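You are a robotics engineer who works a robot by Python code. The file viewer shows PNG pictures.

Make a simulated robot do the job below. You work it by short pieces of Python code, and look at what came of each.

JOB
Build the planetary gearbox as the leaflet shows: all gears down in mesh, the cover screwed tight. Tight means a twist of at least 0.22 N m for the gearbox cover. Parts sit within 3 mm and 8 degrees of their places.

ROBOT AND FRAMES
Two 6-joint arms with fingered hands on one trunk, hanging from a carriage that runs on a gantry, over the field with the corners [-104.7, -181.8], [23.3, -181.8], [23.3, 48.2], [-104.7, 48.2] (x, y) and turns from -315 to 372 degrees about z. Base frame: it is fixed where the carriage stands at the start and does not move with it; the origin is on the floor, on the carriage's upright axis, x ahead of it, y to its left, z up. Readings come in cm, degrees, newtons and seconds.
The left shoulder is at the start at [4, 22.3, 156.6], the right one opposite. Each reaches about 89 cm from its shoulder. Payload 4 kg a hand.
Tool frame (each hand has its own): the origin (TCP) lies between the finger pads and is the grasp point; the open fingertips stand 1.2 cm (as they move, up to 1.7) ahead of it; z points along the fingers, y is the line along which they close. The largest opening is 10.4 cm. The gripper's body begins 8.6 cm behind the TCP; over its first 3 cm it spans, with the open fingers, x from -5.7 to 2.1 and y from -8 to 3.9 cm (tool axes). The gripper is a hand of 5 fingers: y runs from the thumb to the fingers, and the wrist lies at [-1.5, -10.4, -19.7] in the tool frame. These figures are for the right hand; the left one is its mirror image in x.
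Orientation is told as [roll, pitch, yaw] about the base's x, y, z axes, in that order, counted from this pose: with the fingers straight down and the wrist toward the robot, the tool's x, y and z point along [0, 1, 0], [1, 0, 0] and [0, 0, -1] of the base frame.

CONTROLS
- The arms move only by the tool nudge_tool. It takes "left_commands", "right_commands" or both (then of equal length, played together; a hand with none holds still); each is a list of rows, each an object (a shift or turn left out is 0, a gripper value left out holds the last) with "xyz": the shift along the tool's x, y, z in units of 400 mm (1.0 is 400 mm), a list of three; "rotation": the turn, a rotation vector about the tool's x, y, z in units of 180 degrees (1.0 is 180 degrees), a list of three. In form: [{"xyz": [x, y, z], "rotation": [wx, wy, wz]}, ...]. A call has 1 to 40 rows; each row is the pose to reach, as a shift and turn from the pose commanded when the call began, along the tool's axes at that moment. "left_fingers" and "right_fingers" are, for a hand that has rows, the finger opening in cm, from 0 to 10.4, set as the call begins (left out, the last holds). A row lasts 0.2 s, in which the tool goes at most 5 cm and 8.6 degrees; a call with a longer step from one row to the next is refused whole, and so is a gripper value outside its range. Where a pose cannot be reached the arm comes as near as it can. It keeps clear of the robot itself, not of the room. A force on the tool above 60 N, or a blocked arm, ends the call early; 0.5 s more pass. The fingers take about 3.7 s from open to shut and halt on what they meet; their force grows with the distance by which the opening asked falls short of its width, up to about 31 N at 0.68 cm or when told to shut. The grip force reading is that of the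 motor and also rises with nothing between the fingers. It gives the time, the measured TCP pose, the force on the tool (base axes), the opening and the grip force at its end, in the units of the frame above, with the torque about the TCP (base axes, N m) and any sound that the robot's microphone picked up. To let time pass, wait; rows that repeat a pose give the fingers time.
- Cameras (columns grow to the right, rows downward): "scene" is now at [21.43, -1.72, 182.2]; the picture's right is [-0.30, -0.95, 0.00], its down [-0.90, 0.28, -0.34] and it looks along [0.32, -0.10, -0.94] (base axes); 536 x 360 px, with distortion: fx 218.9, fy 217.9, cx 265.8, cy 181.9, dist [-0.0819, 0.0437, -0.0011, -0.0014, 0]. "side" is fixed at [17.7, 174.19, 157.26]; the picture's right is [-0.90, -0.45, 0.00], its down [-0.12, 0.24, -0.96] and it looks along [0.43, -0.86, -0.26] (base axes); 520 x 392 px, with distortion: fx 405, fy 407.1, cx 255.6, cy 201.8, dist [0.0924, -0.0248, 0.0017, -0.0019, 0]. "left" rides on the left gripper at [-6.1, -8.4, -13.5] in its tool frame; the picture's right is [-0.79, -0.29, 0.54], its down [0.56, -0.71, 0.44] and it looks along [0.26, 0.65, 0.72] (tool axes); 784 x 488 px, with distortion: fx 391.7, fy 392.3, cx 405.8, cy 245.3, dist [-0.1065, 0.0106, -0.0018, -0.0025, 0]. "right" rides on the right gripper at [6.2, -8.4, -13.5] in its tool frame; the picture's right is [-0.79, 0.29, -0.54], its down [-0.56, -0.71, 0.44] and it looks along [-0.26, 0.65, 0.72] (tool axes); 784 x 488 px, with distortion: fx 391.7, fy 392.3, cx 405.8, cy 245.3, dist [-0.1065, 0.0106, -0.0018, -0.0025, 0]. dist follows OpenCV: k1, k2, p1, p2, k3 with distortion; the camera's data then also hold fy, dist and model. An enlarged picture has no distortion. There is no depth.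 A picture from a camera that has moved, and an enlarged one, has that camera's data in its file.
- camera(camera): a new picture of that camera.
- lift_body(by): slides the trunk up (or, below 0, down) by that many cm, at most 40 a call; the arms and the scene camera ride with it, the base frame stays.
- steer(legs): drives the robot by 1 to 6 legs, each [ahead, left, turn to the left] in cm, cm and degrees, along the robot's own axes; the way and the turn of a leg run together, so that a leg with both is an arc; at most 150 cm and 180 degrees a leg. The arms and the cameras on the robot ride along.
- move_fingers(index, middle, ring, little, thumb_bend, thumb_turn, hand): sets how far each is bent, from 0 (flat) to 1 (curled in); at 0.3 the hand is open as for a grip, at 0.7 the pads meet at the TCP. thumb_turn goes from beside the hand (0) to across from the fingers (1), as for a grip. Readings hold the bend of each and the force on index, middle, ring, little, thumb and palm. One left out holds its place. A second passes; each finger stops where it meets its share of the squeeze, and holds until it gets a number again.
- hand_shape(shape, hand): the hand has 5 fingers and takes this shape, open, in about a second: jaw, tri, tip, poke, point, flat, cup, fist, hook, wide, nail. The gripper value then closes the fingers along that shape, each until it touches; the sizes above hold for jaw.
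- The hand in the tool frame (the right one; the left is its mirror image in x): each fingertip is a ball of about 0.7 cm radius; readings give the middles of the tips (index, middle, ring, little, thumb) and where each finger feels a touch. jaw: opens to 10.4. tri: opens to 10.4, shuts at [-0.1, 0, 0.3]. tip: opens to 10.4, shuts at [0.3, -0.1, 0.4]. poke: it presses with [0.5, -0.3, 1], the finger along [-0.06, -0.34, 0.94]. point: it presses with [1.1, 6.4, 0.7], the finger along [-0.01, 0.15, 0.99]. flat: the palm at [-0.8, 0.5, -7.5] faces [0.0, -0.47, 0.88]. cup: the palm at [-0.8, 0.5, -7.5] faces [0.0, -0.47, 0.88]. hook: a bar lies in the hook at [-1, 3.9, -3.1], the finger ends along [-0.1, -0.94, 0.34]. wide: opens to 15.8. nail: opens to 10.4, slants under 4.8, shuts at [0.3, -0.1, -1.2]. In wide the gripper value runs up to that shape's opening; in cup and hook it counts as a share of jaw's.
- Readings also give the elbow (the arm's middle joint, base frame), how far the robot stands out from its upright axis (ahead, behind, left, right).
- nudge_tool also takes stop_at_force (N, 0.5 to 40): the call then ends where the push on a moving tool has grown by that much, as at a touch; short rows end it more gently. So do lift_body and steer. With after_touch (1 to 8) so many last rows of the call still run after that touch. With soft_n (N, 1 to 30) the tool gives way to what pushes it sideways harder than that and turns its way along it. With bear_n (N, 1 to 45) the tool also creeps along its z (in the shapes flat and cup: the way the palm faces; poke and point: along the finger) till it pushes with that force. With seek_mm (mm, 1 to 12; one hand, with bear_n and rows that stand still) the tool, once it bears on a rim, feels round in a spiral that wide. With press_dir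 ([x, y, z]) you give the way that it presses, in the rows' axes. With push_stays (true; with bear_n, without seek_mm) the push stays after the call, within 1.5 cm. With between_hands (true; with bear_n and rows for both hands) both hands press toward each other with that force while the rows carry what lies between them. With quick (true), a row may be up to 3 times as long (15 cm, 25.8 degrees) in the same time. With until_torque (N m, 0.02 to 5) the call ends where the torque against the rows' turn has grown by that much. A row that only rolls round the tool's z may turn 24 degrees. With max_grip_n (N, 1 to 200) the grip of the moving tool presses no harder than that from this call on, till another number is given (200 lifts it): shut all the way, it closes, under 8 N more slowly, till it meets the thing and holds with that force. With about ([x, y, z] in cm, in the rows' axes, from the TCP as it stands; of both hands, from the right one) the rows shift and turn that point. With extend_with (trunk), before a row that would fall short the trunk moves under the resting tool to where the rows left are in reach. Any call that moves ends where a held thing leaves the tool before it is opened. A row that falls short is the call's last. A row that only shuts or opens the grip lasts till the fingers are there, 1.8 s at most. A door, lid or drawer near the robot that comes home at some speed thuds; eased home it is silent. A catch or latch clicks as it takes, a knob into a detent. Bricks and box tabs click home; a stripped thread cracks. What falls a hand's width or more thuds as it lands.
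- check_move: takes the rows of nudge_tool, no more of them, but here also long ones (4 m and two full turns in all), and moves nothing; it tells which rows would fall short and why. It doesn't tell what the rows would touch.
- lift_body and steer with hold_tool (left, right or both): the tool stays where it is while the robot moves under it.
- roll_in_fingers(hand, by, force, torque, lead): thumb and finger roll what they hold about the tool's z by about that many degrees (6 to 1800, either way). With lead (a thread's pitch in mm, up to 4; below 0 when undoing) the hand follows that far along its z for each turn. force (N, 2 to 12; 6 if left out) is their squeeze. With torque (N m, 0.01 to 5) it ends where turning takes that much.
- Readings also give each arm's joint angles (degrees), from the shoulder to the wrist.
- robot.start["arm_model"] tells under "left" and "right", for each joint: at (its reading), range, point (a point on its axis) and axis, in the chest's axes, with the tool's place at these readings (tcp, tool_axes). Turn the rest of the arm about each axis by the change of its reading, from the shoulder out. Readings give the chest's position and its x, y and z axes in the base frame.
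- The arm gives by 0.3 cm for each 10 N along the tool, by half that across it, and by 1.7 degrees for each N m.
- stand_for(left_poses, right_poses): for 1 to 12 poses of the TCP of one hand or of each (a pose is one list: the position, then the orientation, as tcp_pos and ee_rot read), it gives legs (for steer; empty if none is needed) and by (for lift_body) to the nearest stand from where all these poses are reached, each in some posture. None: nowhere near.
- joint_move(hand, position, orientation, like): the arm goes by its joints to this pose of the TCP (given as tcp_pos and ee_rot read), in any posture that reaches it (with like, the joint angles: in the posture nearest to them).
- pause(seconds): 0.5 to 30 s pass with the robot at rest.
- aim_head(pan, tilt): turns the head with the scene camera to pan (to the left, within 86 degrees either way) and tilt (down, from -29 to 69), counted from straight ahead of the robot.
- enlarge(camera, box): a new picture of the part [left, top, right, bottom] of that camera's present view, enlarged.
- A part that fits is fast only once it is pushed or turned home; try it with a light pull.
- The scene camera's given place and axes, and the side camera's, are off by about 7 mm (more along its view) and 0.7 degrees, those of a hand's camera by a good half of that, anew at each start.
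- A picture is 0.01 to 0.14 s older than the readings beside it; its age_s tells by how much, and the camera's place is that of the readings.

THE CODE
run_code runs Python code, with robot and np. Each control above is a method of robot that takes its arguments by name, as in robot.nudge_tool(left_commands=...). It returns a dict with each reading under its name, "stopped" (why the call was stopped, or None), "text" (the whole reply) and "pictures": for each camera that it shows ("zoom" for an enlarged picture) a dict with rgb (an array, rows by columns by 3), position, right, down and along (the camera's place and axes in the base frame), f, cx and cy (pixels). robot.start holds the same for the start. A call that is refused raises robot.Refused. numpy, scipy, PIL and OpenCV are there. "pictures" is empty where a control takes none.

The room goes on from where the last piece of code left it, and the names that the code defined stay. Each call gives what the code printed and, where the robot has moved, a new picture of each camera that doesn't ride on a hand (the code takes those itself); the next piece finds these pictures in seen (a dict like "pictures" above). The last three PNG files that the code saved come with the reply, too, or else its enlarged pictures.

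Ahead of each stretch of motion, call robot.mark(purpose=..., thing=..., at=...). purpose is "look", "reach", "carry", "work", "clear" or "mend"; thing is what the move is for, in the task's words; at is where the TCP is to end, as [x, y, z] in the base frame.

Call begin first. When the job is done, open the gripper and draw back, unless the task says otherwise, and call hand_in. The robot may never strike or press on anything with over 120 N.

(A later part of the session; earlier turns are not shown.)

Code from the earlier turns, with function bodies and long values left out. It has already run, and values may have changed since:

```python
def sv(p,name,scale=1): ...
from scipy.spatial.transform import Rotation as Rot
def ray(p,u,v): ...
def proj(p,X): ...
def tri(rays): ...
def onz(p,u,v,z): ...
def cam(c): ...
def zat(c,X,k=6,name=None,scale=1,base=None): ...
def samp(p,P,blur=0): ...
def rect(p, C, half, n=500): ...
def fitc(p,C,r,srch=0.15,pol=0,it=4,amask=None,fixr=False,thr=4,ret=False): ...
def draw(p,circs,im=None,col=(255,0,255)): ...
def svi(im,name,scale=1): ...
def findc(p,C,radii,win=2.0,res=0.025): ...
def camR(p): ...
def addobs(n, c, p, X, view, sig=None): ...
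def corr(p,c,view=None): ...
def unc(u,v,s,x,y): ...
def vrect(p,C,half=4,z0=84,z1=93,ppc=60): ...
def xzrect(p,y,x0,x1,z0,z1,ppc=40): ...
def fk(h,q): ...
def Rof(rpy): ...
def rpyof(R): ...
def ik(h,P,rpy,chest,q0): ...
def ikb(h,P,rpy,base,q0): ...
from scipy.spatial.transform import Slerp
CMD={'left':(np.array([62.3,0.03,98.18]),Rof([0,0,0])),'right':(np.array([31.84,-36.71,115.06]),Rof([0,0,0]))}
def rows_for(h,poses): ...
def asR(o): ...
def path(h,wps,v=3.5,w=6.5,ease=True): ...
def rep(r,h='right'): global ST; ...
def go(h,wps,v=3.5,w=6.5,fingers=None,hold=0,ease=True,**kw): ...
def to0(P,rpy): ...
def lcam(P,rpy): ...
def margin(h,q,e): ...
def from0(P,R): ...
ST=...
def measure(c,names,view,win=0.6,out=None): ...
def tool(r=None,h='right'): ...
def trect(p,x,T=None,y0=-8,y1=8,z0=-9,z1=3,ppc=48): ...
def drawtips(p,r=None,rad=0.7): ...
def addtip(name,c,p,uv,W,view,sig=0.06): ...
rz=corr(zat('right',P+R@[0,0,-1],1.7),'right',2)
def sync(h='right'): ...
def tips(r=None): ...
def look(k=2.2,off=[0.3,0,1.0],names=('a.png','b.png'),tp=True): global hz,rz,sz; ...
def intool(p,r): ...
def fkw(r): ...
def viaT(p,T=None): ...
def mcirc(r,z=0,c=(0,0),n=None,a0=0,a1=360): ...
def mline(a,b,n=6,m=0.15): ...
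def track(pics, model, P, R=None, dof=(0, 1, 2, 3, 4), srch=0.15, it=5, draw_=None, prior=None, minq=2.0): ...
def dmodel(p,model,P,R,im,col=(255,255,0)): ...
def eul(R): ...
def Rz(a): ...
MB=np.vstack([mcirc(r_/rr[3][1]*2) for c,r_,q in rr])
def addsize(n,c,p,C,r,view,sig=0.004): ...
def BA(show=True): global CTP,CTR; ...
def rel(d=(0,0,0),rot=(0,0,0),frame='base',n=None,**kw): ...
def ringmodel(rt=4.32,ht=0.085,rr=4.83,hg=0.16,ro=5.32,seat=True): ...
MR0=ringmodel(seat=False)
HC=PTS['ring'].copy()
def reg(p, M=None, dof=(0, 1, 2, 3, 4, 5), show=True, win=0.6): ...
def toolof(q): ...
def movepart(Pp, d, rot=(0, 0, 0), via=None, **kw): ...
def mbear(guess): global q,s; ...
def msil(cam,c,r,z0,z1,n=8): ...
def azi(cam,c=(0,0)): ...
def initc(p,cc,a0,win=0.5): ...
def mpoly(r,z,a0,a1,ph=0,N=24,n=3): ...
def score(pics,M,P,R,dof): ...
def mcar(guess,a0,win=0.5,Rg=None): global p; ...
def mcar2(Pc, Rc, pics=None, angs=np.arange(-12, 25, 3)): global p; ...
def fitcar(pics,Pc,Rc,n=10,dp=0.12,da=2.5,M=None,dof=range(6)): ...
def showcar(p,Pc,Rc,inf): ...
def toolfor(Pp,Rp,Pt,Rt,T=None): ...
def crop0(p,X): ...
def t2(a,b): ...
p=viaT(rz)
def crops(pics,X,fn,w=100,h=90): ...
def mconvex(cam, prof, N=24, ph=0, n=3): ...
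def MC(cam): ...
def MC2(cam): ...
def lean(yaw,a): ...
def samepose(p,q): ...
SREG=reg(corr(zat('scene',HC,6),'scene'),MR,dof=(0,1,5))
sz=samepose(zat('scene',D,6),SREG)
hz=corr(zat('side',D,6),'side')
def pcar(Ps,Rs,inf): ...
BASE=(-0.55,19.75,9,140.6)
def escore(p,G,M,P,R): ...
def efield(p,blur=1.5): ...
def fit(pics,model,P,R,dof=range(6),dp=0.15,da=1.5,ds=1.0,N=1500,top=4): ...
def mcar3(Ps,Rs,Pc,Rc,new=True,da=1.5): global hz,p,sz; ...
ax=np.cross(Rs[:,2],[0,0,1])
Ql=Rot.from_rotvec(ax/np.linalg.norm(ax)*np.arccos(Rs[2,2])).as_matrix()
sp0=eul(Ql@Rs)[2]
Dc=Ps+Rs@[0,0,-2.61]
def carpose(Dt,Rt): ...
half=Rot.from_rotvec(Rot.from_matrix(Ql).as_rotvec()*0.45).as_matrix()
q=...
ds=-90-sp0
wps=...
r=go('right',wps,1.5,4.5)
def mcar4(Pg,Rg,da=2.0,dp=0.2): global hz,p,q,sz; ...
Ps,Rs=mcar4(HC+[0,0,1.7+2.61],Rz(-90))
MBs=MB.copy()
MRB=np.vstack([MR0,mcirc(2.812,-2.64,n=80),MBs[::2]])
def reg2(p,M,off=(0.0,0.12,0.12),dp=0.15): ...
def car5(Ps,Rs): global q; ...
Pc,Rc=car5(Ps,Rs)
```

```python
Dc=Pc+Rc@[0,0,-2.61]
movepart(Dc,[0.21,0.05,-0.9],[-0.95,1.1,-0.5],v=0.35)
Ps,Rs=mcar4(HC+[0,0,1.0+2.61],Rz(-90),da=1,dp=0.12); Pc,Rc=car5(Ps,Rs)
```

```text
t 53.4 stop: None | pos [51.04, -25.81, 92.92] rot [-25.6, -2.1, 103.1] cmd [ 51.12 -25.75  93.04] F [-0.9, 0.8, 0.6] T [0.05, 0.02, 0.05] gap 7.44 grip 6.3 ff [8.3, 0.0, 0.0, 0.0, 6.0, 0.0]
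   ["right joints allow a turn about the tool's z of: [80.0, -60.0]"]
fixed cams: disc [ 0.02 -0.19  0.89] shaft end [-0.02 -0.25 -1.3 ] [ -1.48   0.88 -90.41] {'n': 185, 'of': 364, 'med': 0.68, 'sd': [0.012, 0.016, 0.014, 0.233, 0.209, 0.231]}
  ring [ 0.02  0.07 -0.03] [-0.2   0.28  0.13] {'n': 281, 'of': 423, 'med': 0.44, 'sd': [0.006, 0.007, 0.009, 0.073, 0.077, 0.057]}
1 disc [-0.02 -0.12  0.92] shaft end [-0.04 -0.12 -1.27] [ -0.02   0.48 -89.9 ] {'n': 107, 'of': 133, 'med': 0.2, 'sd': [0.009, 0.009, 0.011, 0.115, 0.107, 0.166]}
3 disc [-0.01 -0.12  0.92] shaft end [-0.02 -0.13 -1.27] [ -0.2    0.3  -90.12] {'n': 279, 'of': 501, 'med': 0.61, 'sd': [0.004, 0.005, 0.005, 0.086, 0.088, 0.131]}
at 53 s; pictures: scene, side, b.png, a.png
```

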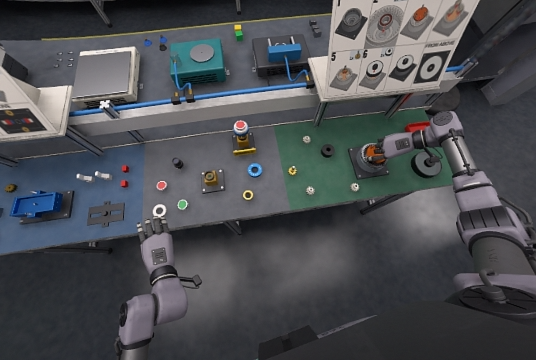

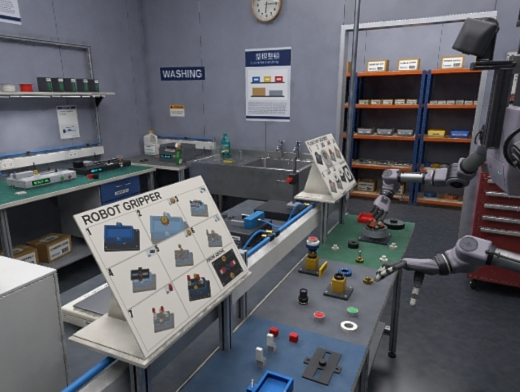

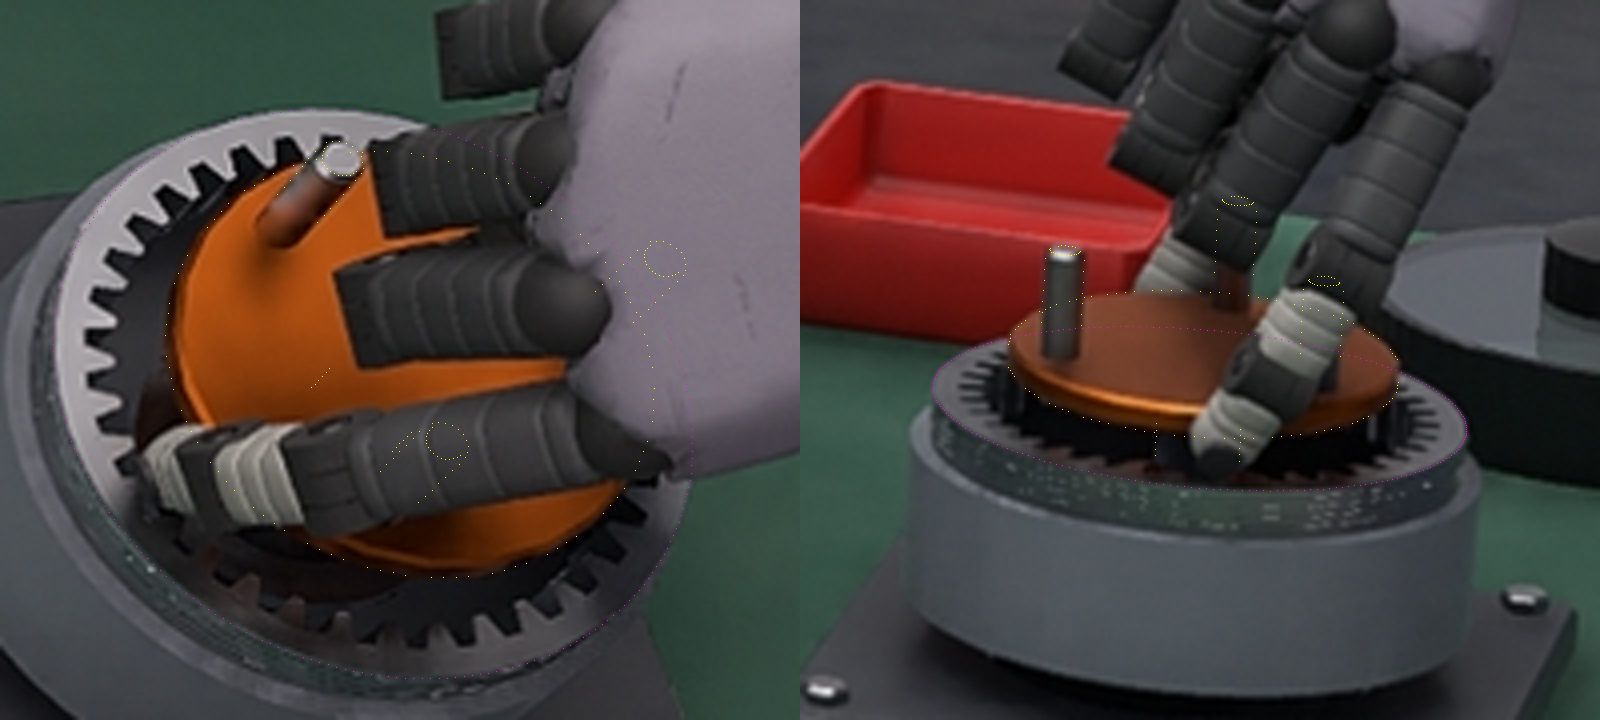

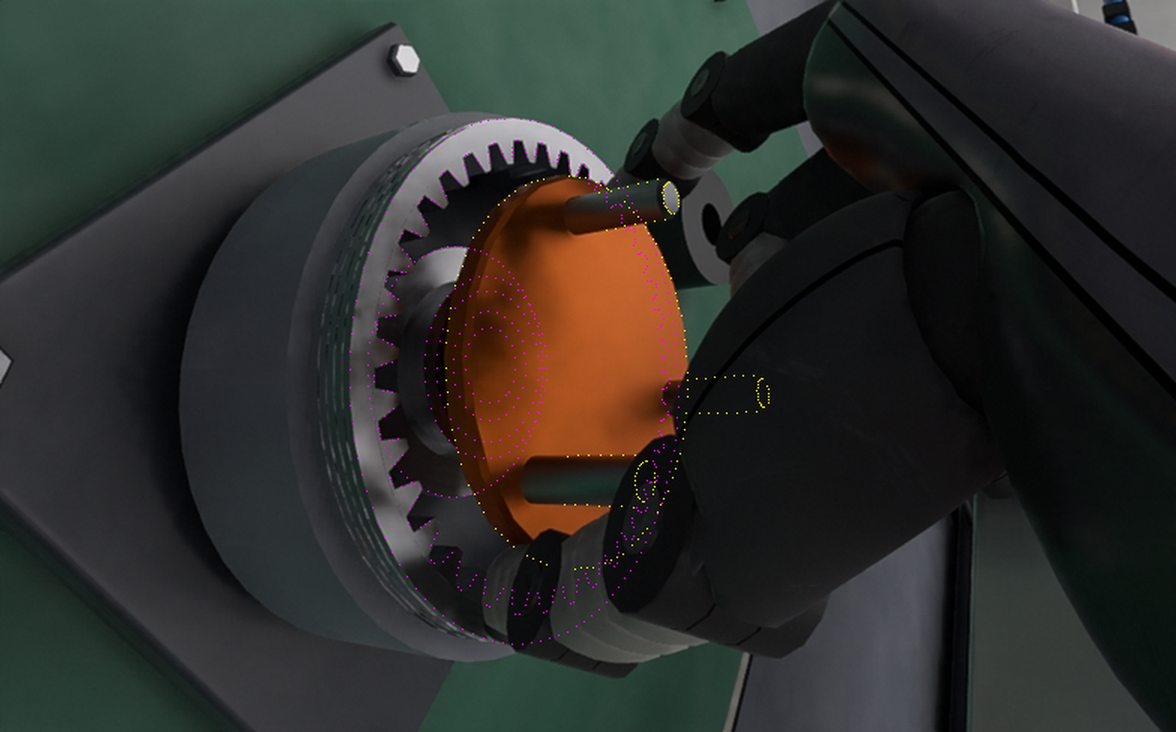

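```python
rel([0.02,0.11,0.05])
Ps,Rs=mcar4(HC+[0,0,1.0+2.61],Rz(-90),da=1,dp=0.12); Pc,Rc=car5(Ps,Rs)
```

```text
t 53.8 stop: None | pos [51.05, -25.8, 92.92] rot [-25.4, -2.2, 103.1] cmd [ 51.14 -25.64  93.09] F [-2.0, -1.2, 1.4] T [0.06, 0.03, 0.09] gap 7.44 grip 6.5 ff [9.1, 0.0, 0.0, 0.0, 6.3, 0.0]
   ["right joints allow a turn about the tool's z of: [80.0, -60.0]"]
fixed cams: disc [ 0.02 -0.17  0.9 ] shaft end [-0.02 -0.22 -1.29] [ -1.43   1.13 -90.27] {'n': 190, 'of': 361, 'med': 0.65, 'sd': [0.01, 0.015, 0.012, 0.186, 0.178, 0.236]}
  ring [ 0.02  0.07 -0.04] [-0.13  0.45  0.15] {'n': 308, 'of': 444, 'med': 0.45, 'sd': [0.006, 0.007, 0.009, 0.069, 0.078, 0.052]}
1 disc [-0.02 -0.11  0.93] shaft end [-0.04 -0.11 -1.26] [  0.01   0.48 -89.95] {'n': 107, 'of': 138, 'med': 0.26, 'sd': [0.009, 0.009, 0.011, 0.117, 0.109, 0.165]}
3 disc [ 0.   -0.11  0.92] shaft end [-0.01 -0.11 -1.27] [ -0.15   0.35 -90.12] {'n': 269, 'of': 502, 'med': 0.64, 'sd': [0.005, 0.005, 0.005, 0.091, 0.084, 0.133]}
at 54 s; pictures: scene, side, b.png, a.png
```

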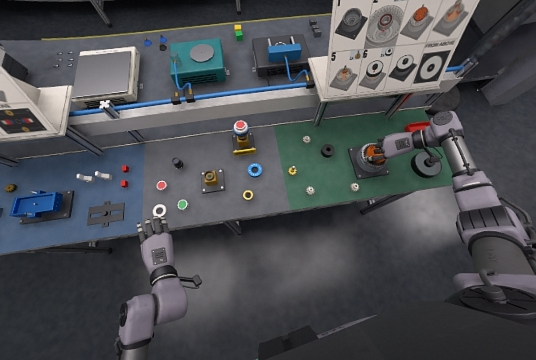

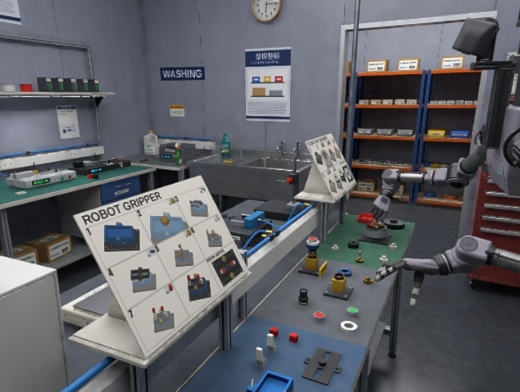

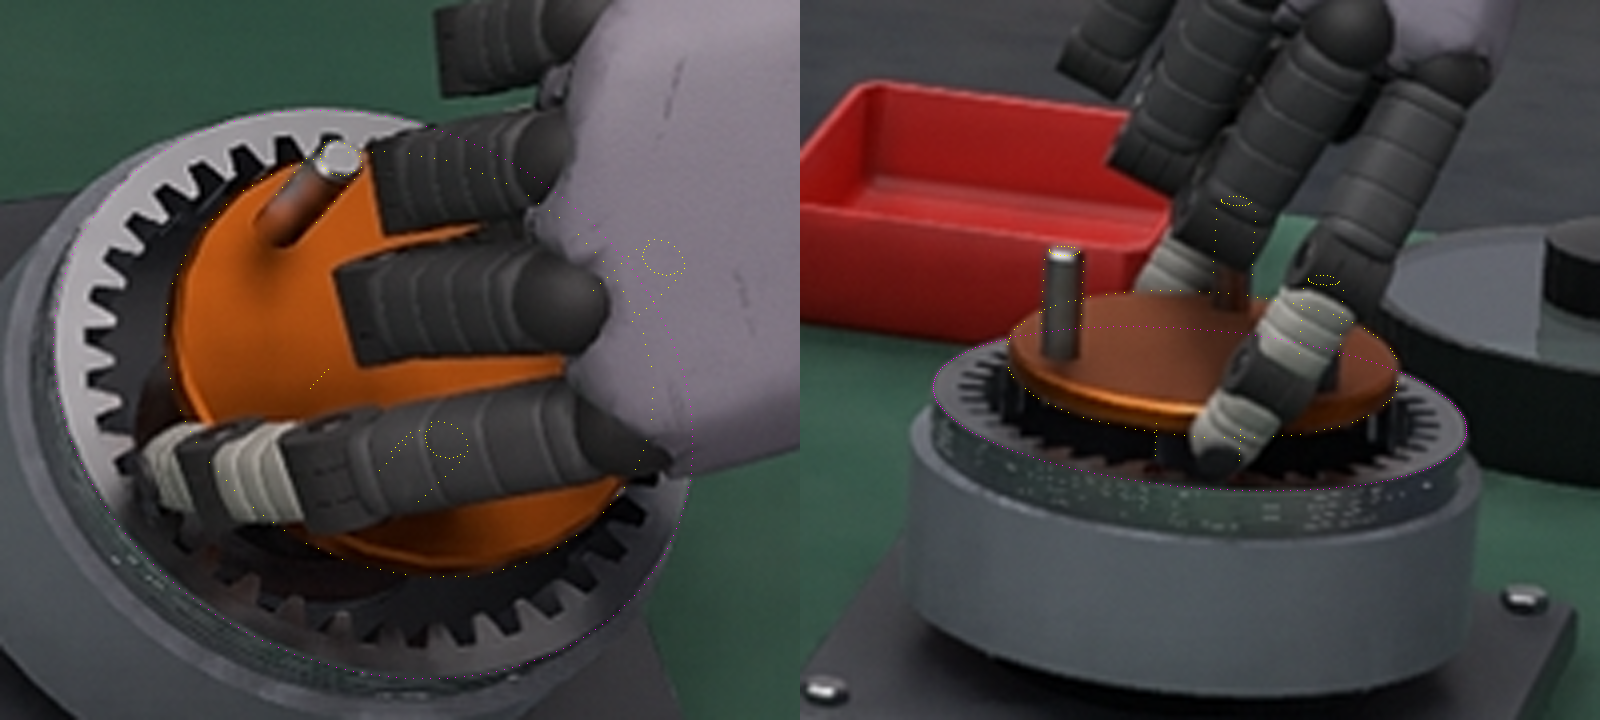

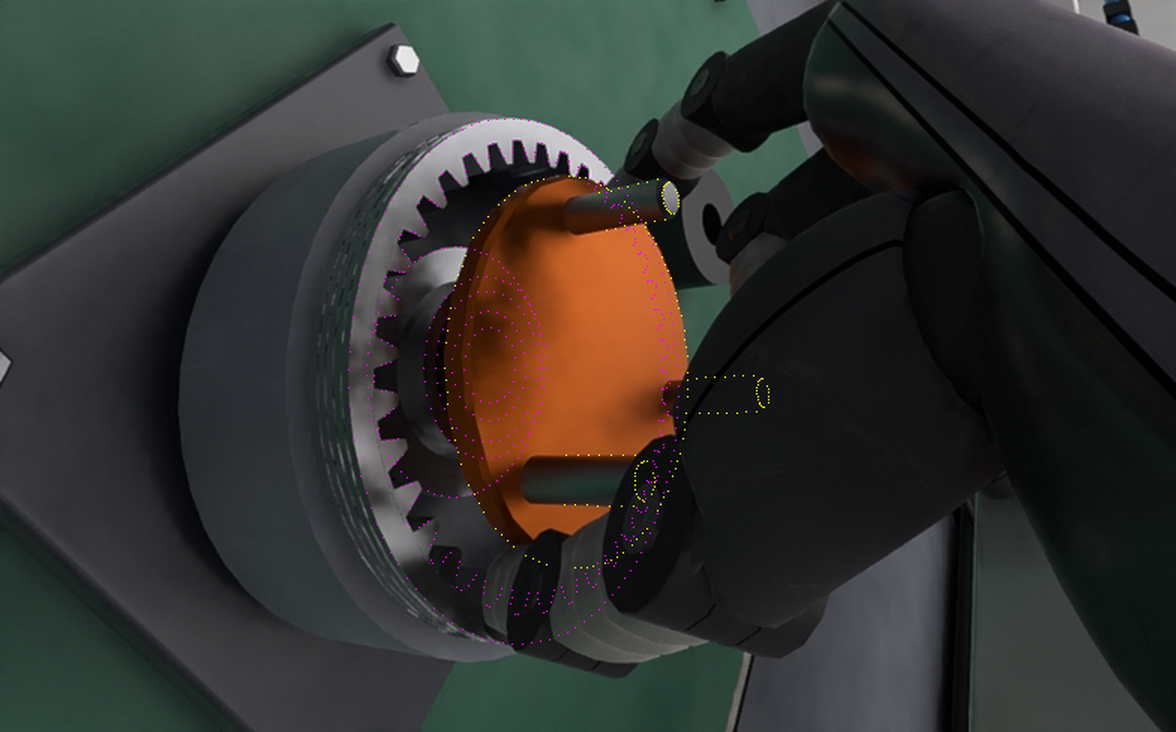

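```python
rel([-0.03,-0.03,0.2])
Ps,Rs=mcar4(HC+[0,0,1.1+2.61],Rz(-90),da=1,dp=0.12); Pc,Rc=car5(Ps,Rs)
```

```text
t 54.3 stop: None | pos [51.16, -25.58, 93.13] rot [-25.5, -2.0, 103.1] cmd [ 51.11 -25.67  93.29] F [0.0, 0.2, -1.5] T [0.01, 0.0, 0.01] gap 7.44 grip 6.7 ff [6.2, 0.1, 0.0, 0.0, 6.4, 0.1]
   ["right joints allow a turn about the tool's z of: [80.0, -60.0]"]
fixed cams: disc [ 0.09 -0.13  1.05] shaft end [ 0.05 -0.16 -1.14] [ -0.76   1.09 -90.97] {'n': 202, 'of': 361, 'med': 0.61, 'sd': [0.011, 0.016, 0.011, 0.154, 0.185, 0.268]}
  ring [0.07 0.19 0.  ] [-0.36  0.35  0.15] {'n': 299, 'of': 436, 'med': 0.45, 'sd': [0.006, 0.007, 0.009, 0.069, 0.076, 0.057]}
1 disc [ 0.04 -0.02  1.1 ] shaft end [ 0.02 -0.02 -1.09] [  0.04   0.51 -90.  ] {'n': 101, 'of': 135, 'med': 0.26, 'sd': [0.009, 0.01, 0.012, 0.112, 0.114, 0.171]}
3 disc [ 0.05 -0.02  1.09] shaft end [ 0.03 -0.02 -1.09] [  0.01   0.45 -90.19] {'n': 263, 'of': 504, 'med': 0.65, 'sd': [0.005, 0.005, 0.005, 0.082, 0.083, 0.146]}
at 54 s; pictures: scene, side, b.png, a.png
```

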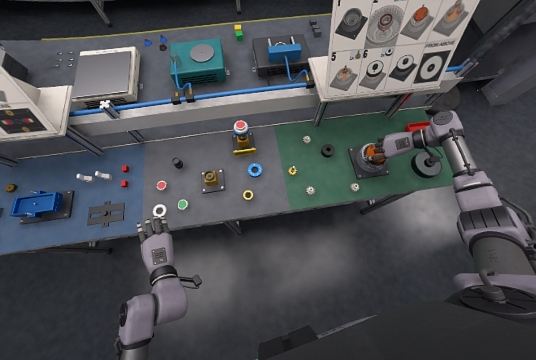

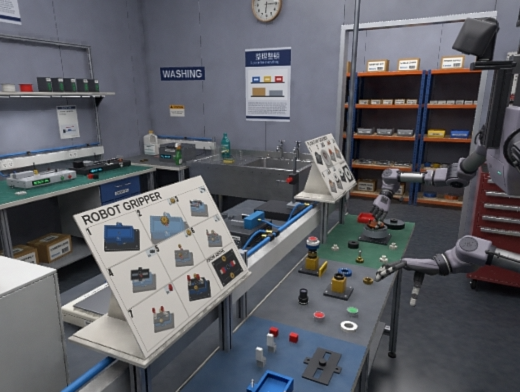

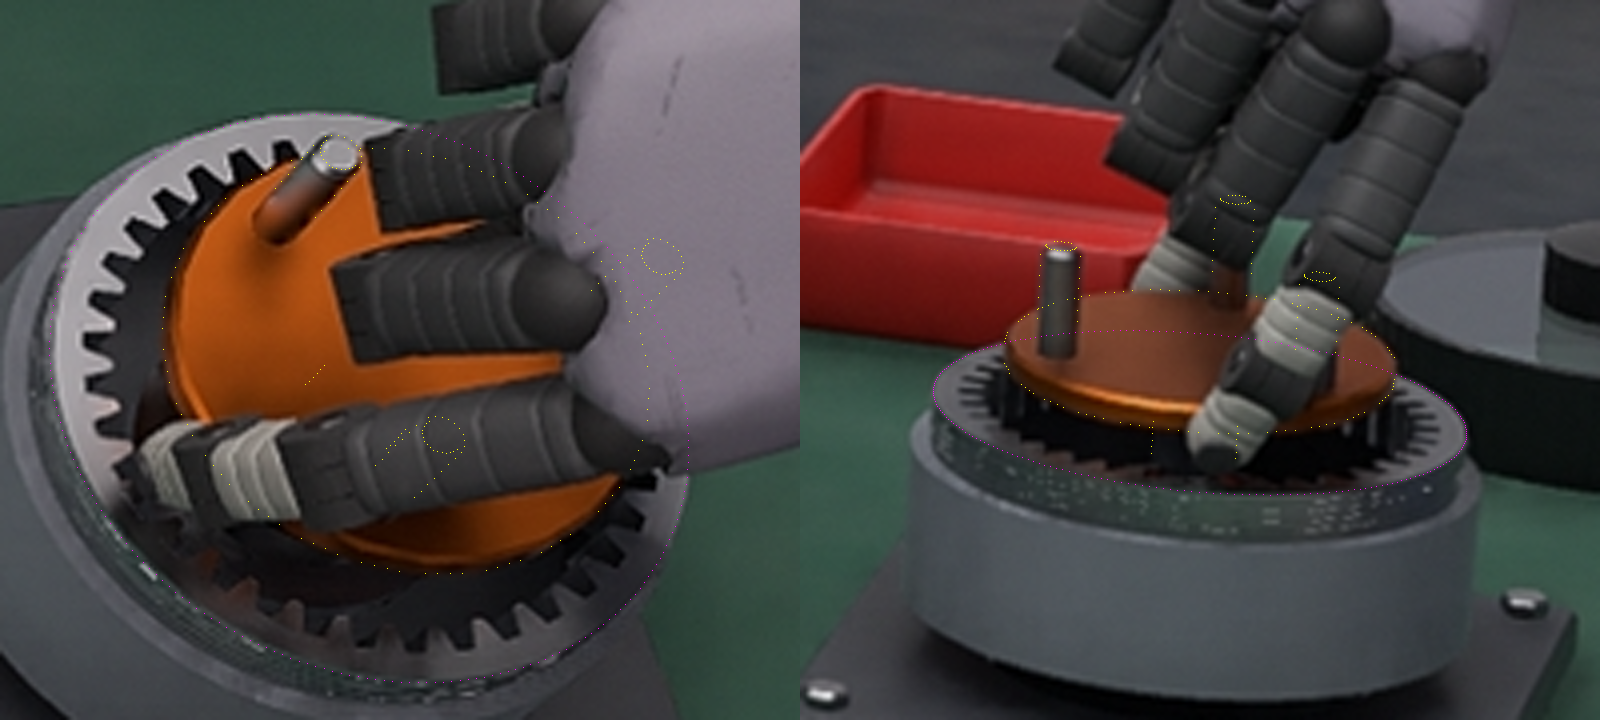

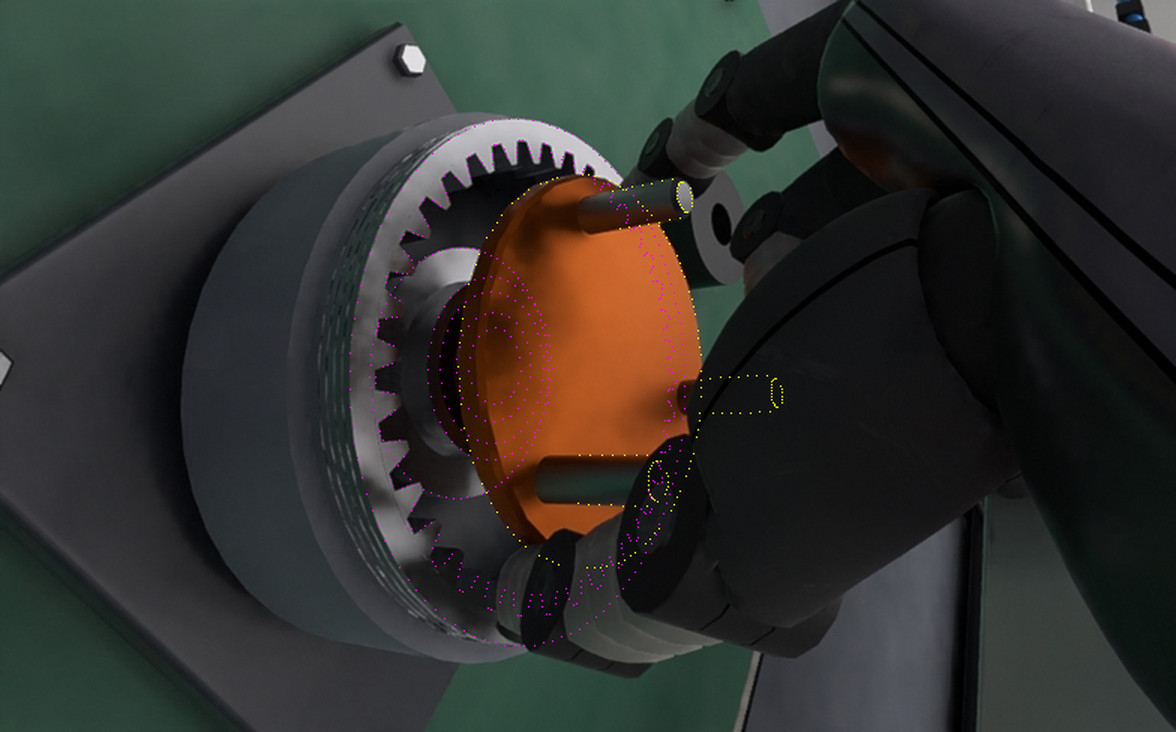

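```python
r=rel(fingers=8.9,hold=2)
look(1.5,[0.45,0,1.5],tp=False)
```

```text
t 55.9 stop: None | pos [51.07, -25.55, 93.28] rot [-25.5, -2.0, 103.0] cmd [ 51.11 -25.67  93.29] F [-0.1, 0.7, 0.2] T [-0.02, -0.01, -0.01] gap 8.96 grip 0.1 ff [0.0, 0.0, 0.1, 0.1, 0.1, 0.0]
   ["right joints allow a turn about the tool's z of: [80.0, -60.0]"]
at 56 s; pictures: scene, side, a.png, b.png
```

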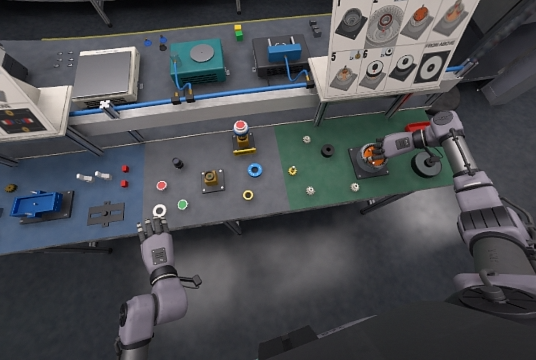

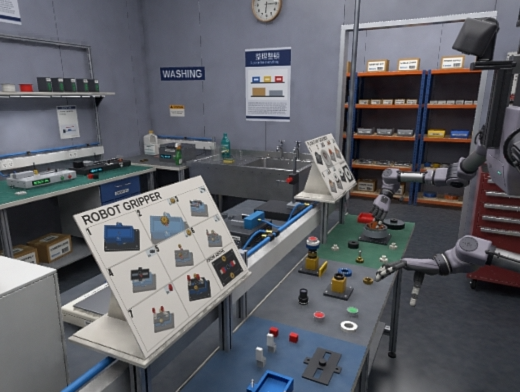

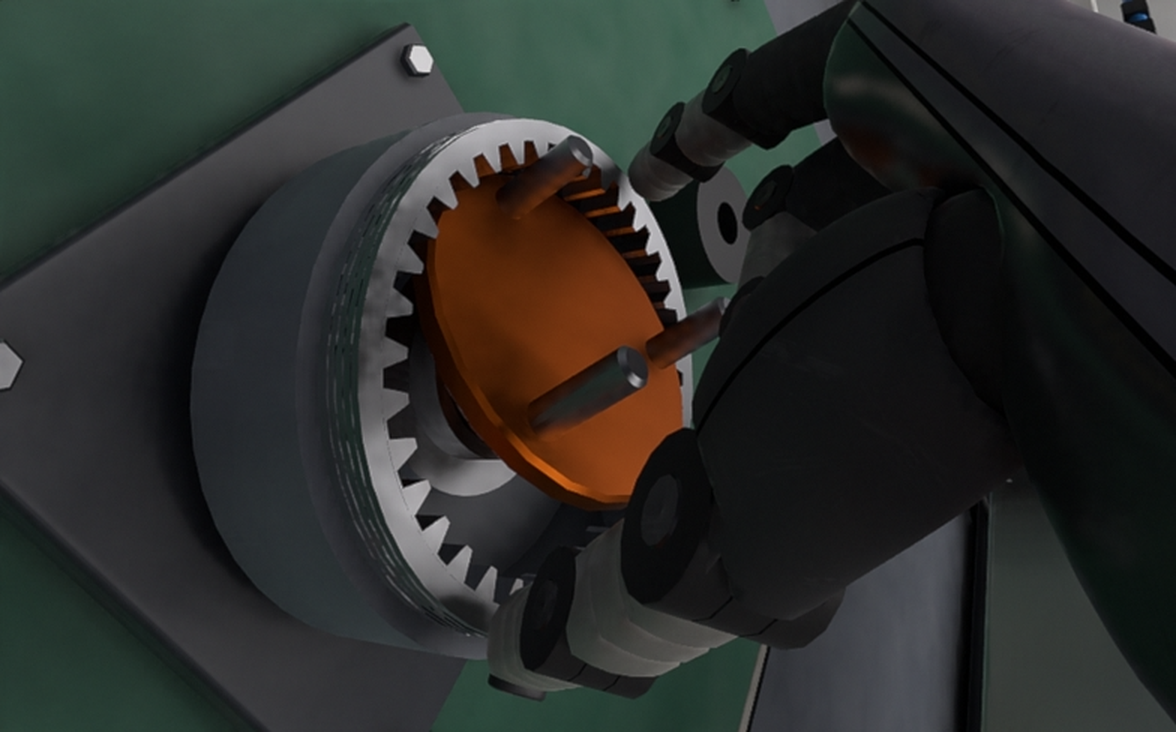

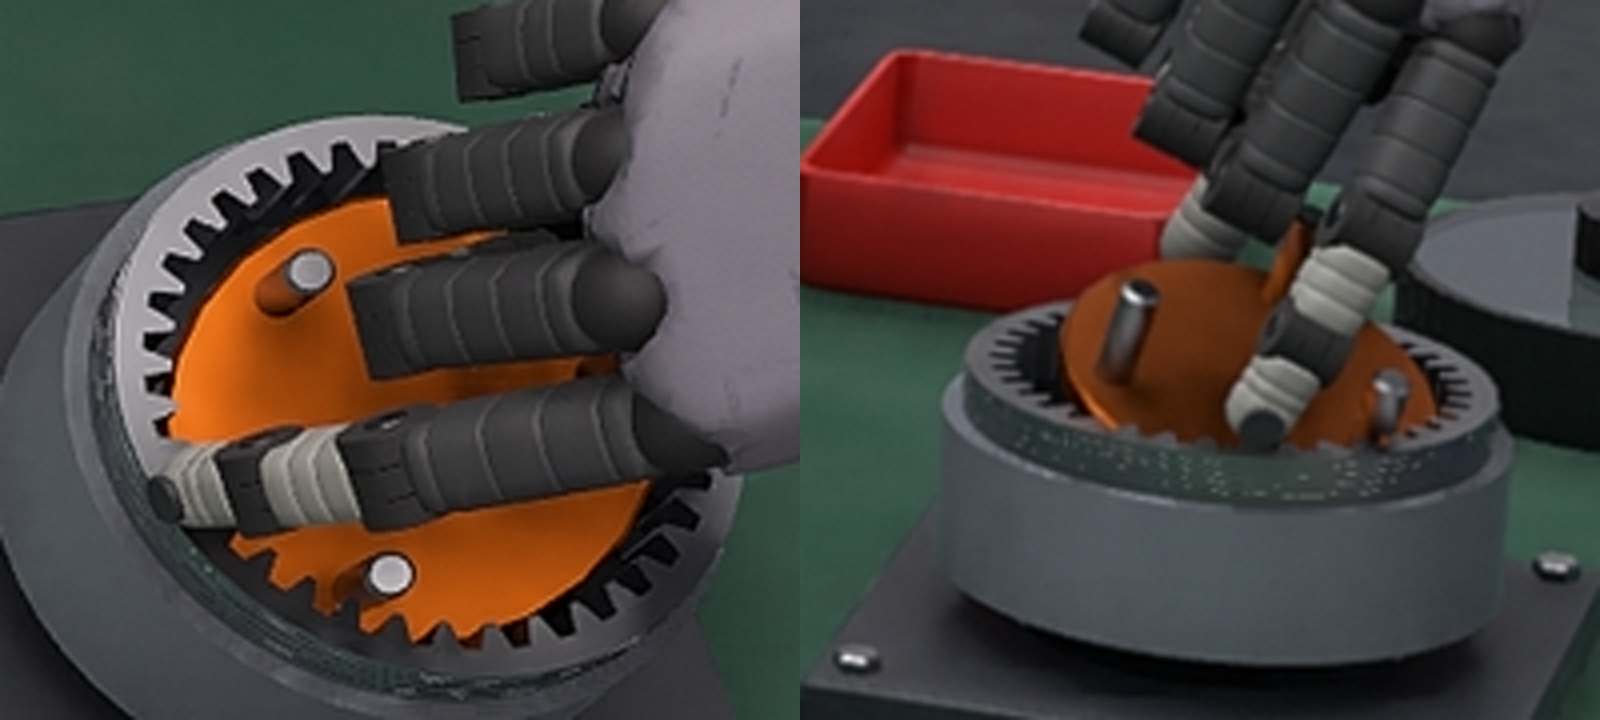

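```python
P,R=tool(); X=P+R@[0.45,0,1.5]
c0s=crop0(sz,X); c0h=crop0(hz,X); sz=samepose(sz,SREG); q=reg2(viaT(rz),MR0)
h2,e2=tri([ray(sz,*unc(311,271,4,*c0s)),ray(hz,*unc(341,288,4,*c0h))]); h3,e3=tri([ray(sz,*unc(391,575,4,*c0s)),ray(hz,*unc(591,380,4,*c0h)),ray(q,580/1.5,155/1.5)])
h1,e1=tri([ray(q,631/1.5,368/1.5),ray(hz,*unc(510,215,4,*c0h))]); print(h1,e1,h2,e2,h3,e3)
c=(h1+h2+h3)/3; n=np.cross(h3-h1,h2-h1); n/=np.linalg.norm(n); n*=np.sign(n[2]); e=h1-c; e-=n*(e@n); e/=np.linalg.norm(e); Rg=np.stack([e,np.cross(n,e),n],1)
Pc,Rc,inf=fit([q,sz,hz],MC,c,Rg,da=2)
def pcar2(Pc,Rc,inf):
    print('tilt',np.degrees(np.arccos(min(1,Rc[2,2]))).round(1),'az',np.degrees(np.arctan2(Rc[1,2],Rc[0,2])).round(1),'spin',eul(Rc)[2].round(1),'disc',Pc+Rc@[0,0,-2.61]-HC,'shaft end',Pc+Rc@[0,0,-4.8]-HC,inf); print(' pin tops',[Pc+Rc@Rz(120*k)@[3,0,0]-HC for k in range(3)])
pcar2(Pc,Rc,inf)
svi(crops([sz,hz],HC,lambda q,im:dmodel(q,MC,Pc,Rc,im)),'b.png'); im=q['rgb'].copy(); dmodel(q,MBs,HC,np.eye(3),im,(255,0,255)); svi(dmodel(q,MC,Pc,Rc,im),'a.png',1.5)
```

```text
ring [0.02 0.3  0.12] [-0.1  -0.15  0.07] {'n': 265, 'of': 343, 'med': 0.36, 'sd': [0.007, 0.008, 0.01, 0.078, 0.076, 0.061]}
[ 49.7  -27.55  94.54] [0.04, 0.04] [ 52.22 -23.03  93.94] [0.02, 0.02] [ 47.22 -23.45  92.55] [0.04, 0.02, 0.03]
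tilt 22.5 az 132.9 spin -90.5 disc [-0.47  0.49 -0.1 ] shaft end [ 0.1  -0.13 -2.12] {'n': 300, 'of': 594, 'med': 0.67, 'sd': [0.004, 0.005, 0.005, 0.086, 0.089, 0.075]}
 pin tops [array([-1.18, -1.66,  3.18]), array([1.37, 2.83, 2.54]), array([-3.65,  2.48,  1.23])]
at 56 s; pictures: b.png, a.png
```

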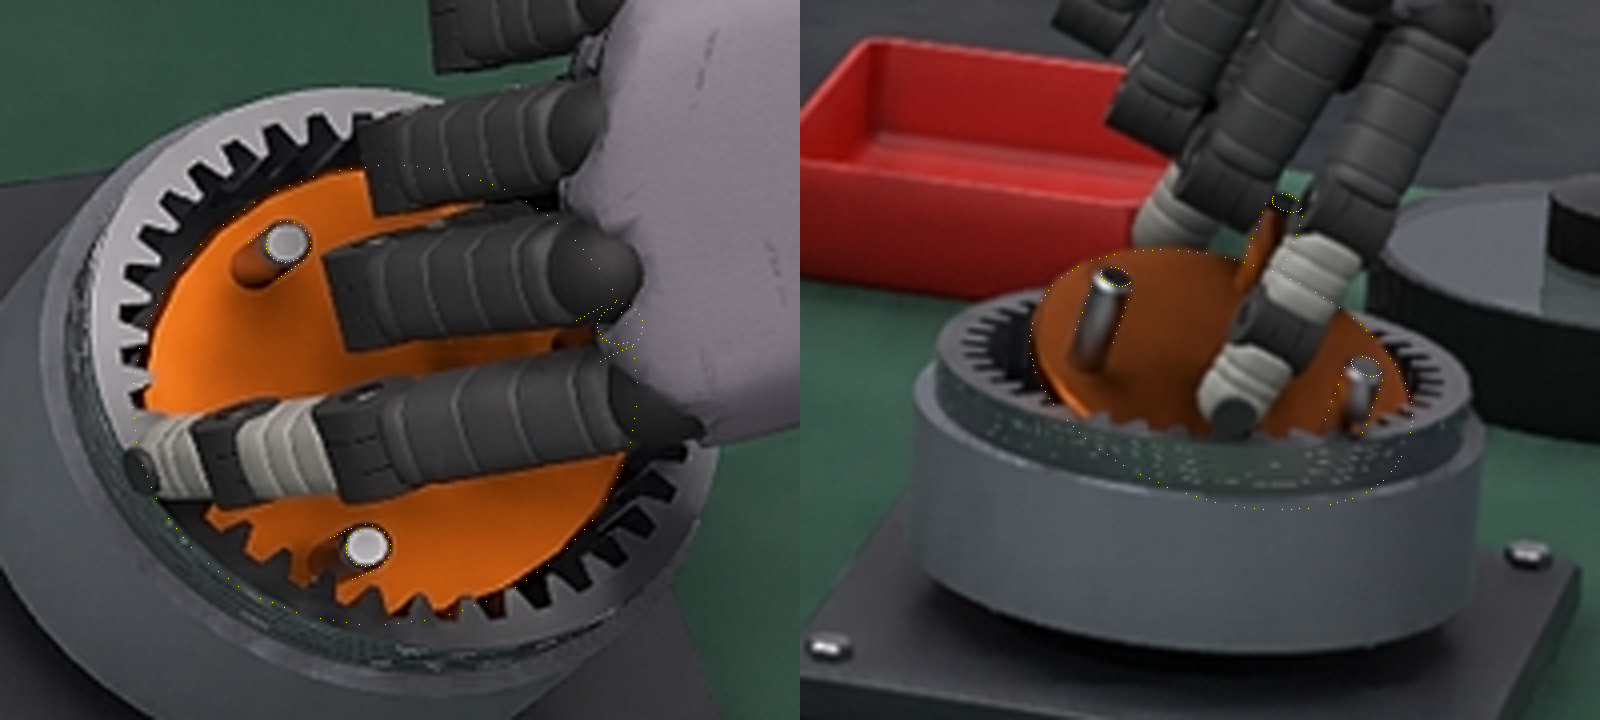

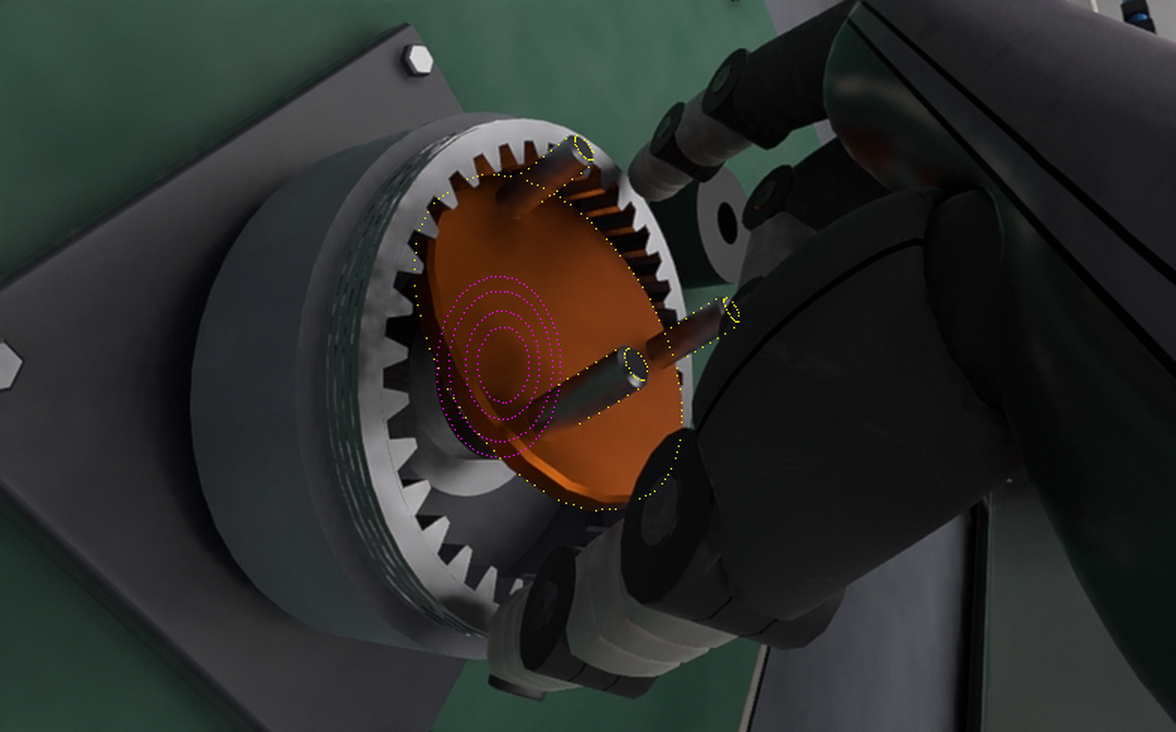

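```python
azl=np.degrees(np.arctan2(Rc[1,2],Rc[0,2])); eu=Rz(azl+180)@[1,0,0]; ZB=-1.85
MID=np.array([0.32,-0.07,0.33]); Rw=Rof([0,0,azl-90-11.5]); OFF=np.array([0.04,0.12,0.1])
def Bpt(u,z): return HC+eu*u+[0,0,ZB+z]
T=Bpt(2.85+0.3,3.98+0.45)-Rw@MID+OFF
robot.mark(purpose='mend',thing='carrier',at=(Bpt(3.8,3.1)-Rw@MID).tolist())
P,R=CMD['right']; sl=Slerp([0,1],Rot.from_matrix([R,Rw]))
wps=[(P+[-0.3,0,2.6],sl(0.08).as_matrix()),(P+[0.3,-0.5,4.0],sl(0.4).as_matrix()),(T+[0,0,2.2],sl(0.92).as_matrix()),(T,Rw)]
print(robot.check_move(right_commands=rows_for('right',path('right',wps,1.2,5.5)))['text'][:200])
r=go('right',wps,1.2,5.5,fingers=1.6); print(r['right_fingertips'])
def mcar6(Pc,Rc,da=2,dp=0.12):
    global q,sz,hz,p
    sz=samepose(zat('scene',HC,6),SREG); hz=corr(zat('side',HC,6),'side'); p=viaT(zat('right',HC+[0,0,0.7],1.5,base=viaT(cam('right'))))
    q=reg2(p,MR0); Pc,Rc,inf=fit([q,sz,hz],MC,Pc,Rc,da=da,dp=dp); pcar2(Pc,Rc,inf)
    P,R=toolof(q); print('tool by vision',P,rpyof(R))
    for t in tips():
        W=P+R@t; l=Rc.T@(W-Pc); print('  tip u,v,z',((W-HC)@eu).round(2),((W-HC)@np.cross([0,0,1],eu)).round(2),(W[2]-HC[2]-ZB).round(2),'| in carrier: rho',np.hypot(*l[:2]).round(2),'h',(l[2]+4.8).round(2))
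    svi(crops([sz,hz],HC+[0,0,1],lambda q,im:dmodel(q,MC,Pc,Rc,im)),'b.png'); im=q['rgb'].copy(); svi(dmodel(q,MC,Pc,Rc,im),'a.png',1.5); return Pc,Rc
Pc,Rc=mcar6(Pc,Rc,1)
```

```text
every row is in reach
right fingertips at the last pose, as now bent (base frame): [[57.0, -24.7, 94.0], [53.4, -29.2, 99.1], [53.9, -30.8, 100.0], [54.5, -32.3, 100.6], [48.6, -30.9, 94.1]]
t 59.5 stop: None | pos [53.26, -28.13, 94.54] rot [-0.1, -0.1, 31.5] cmd [ 53.22 -28.25  94.44] F [-0.2, -0.7, 0.3] T [0.02, 0.02, 0.0] gap 1.59 grip 0.1 ff [0.0, 0.0, 0.0, 0.0, 0.0, 0.1]
   ["right joints allow a turn about the tool's z of: [190.0, -60.0]"]
[[0.74, 1.39, 0.42], [-1.01, -0.39, -4.65], [-2.51, -0.69, -5.47], [-4.2, -0.94, -6.19], [0.01, -1.68, 0.3]]
  ring [0.08 0.06 0.07] [-0.03  0.17  0.14] {'n': 326, 'of': 388, 'med': 0.34, 'sd': [0.004, 0.004, 0.011, 0.152, 0.122, 0.059]}
tilt 22.6 az 132.7 spin -90.4 disc [-0.48  0.49 -0.11] shaft end [ 0.09 -0.13 -2.13] {'n': 356, 'of': 623, 'med': 0.57, 'sd': [0.004, 0.003, 0.006, 0.093, 0.103, 0.056]}
 pin tops [array([-1.18, -1.64,  3.17]), array([1.36, 2.84, 2.52]), array([-3.66,  2.48,  1.21])]
tool by vision [ 53.17 -28.2   94.48] [-0.16 -0.26 31.36]
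  tip u,v,z 2.89 1.63 4.48 | in carrier: rho 4.66 h 3.35
  tip u,v,z 3.0 -1.53 4.59 | in carrier: rho 4.74 h 3.41
at 60 s; pictures: scene, side, b.png, a.png
```

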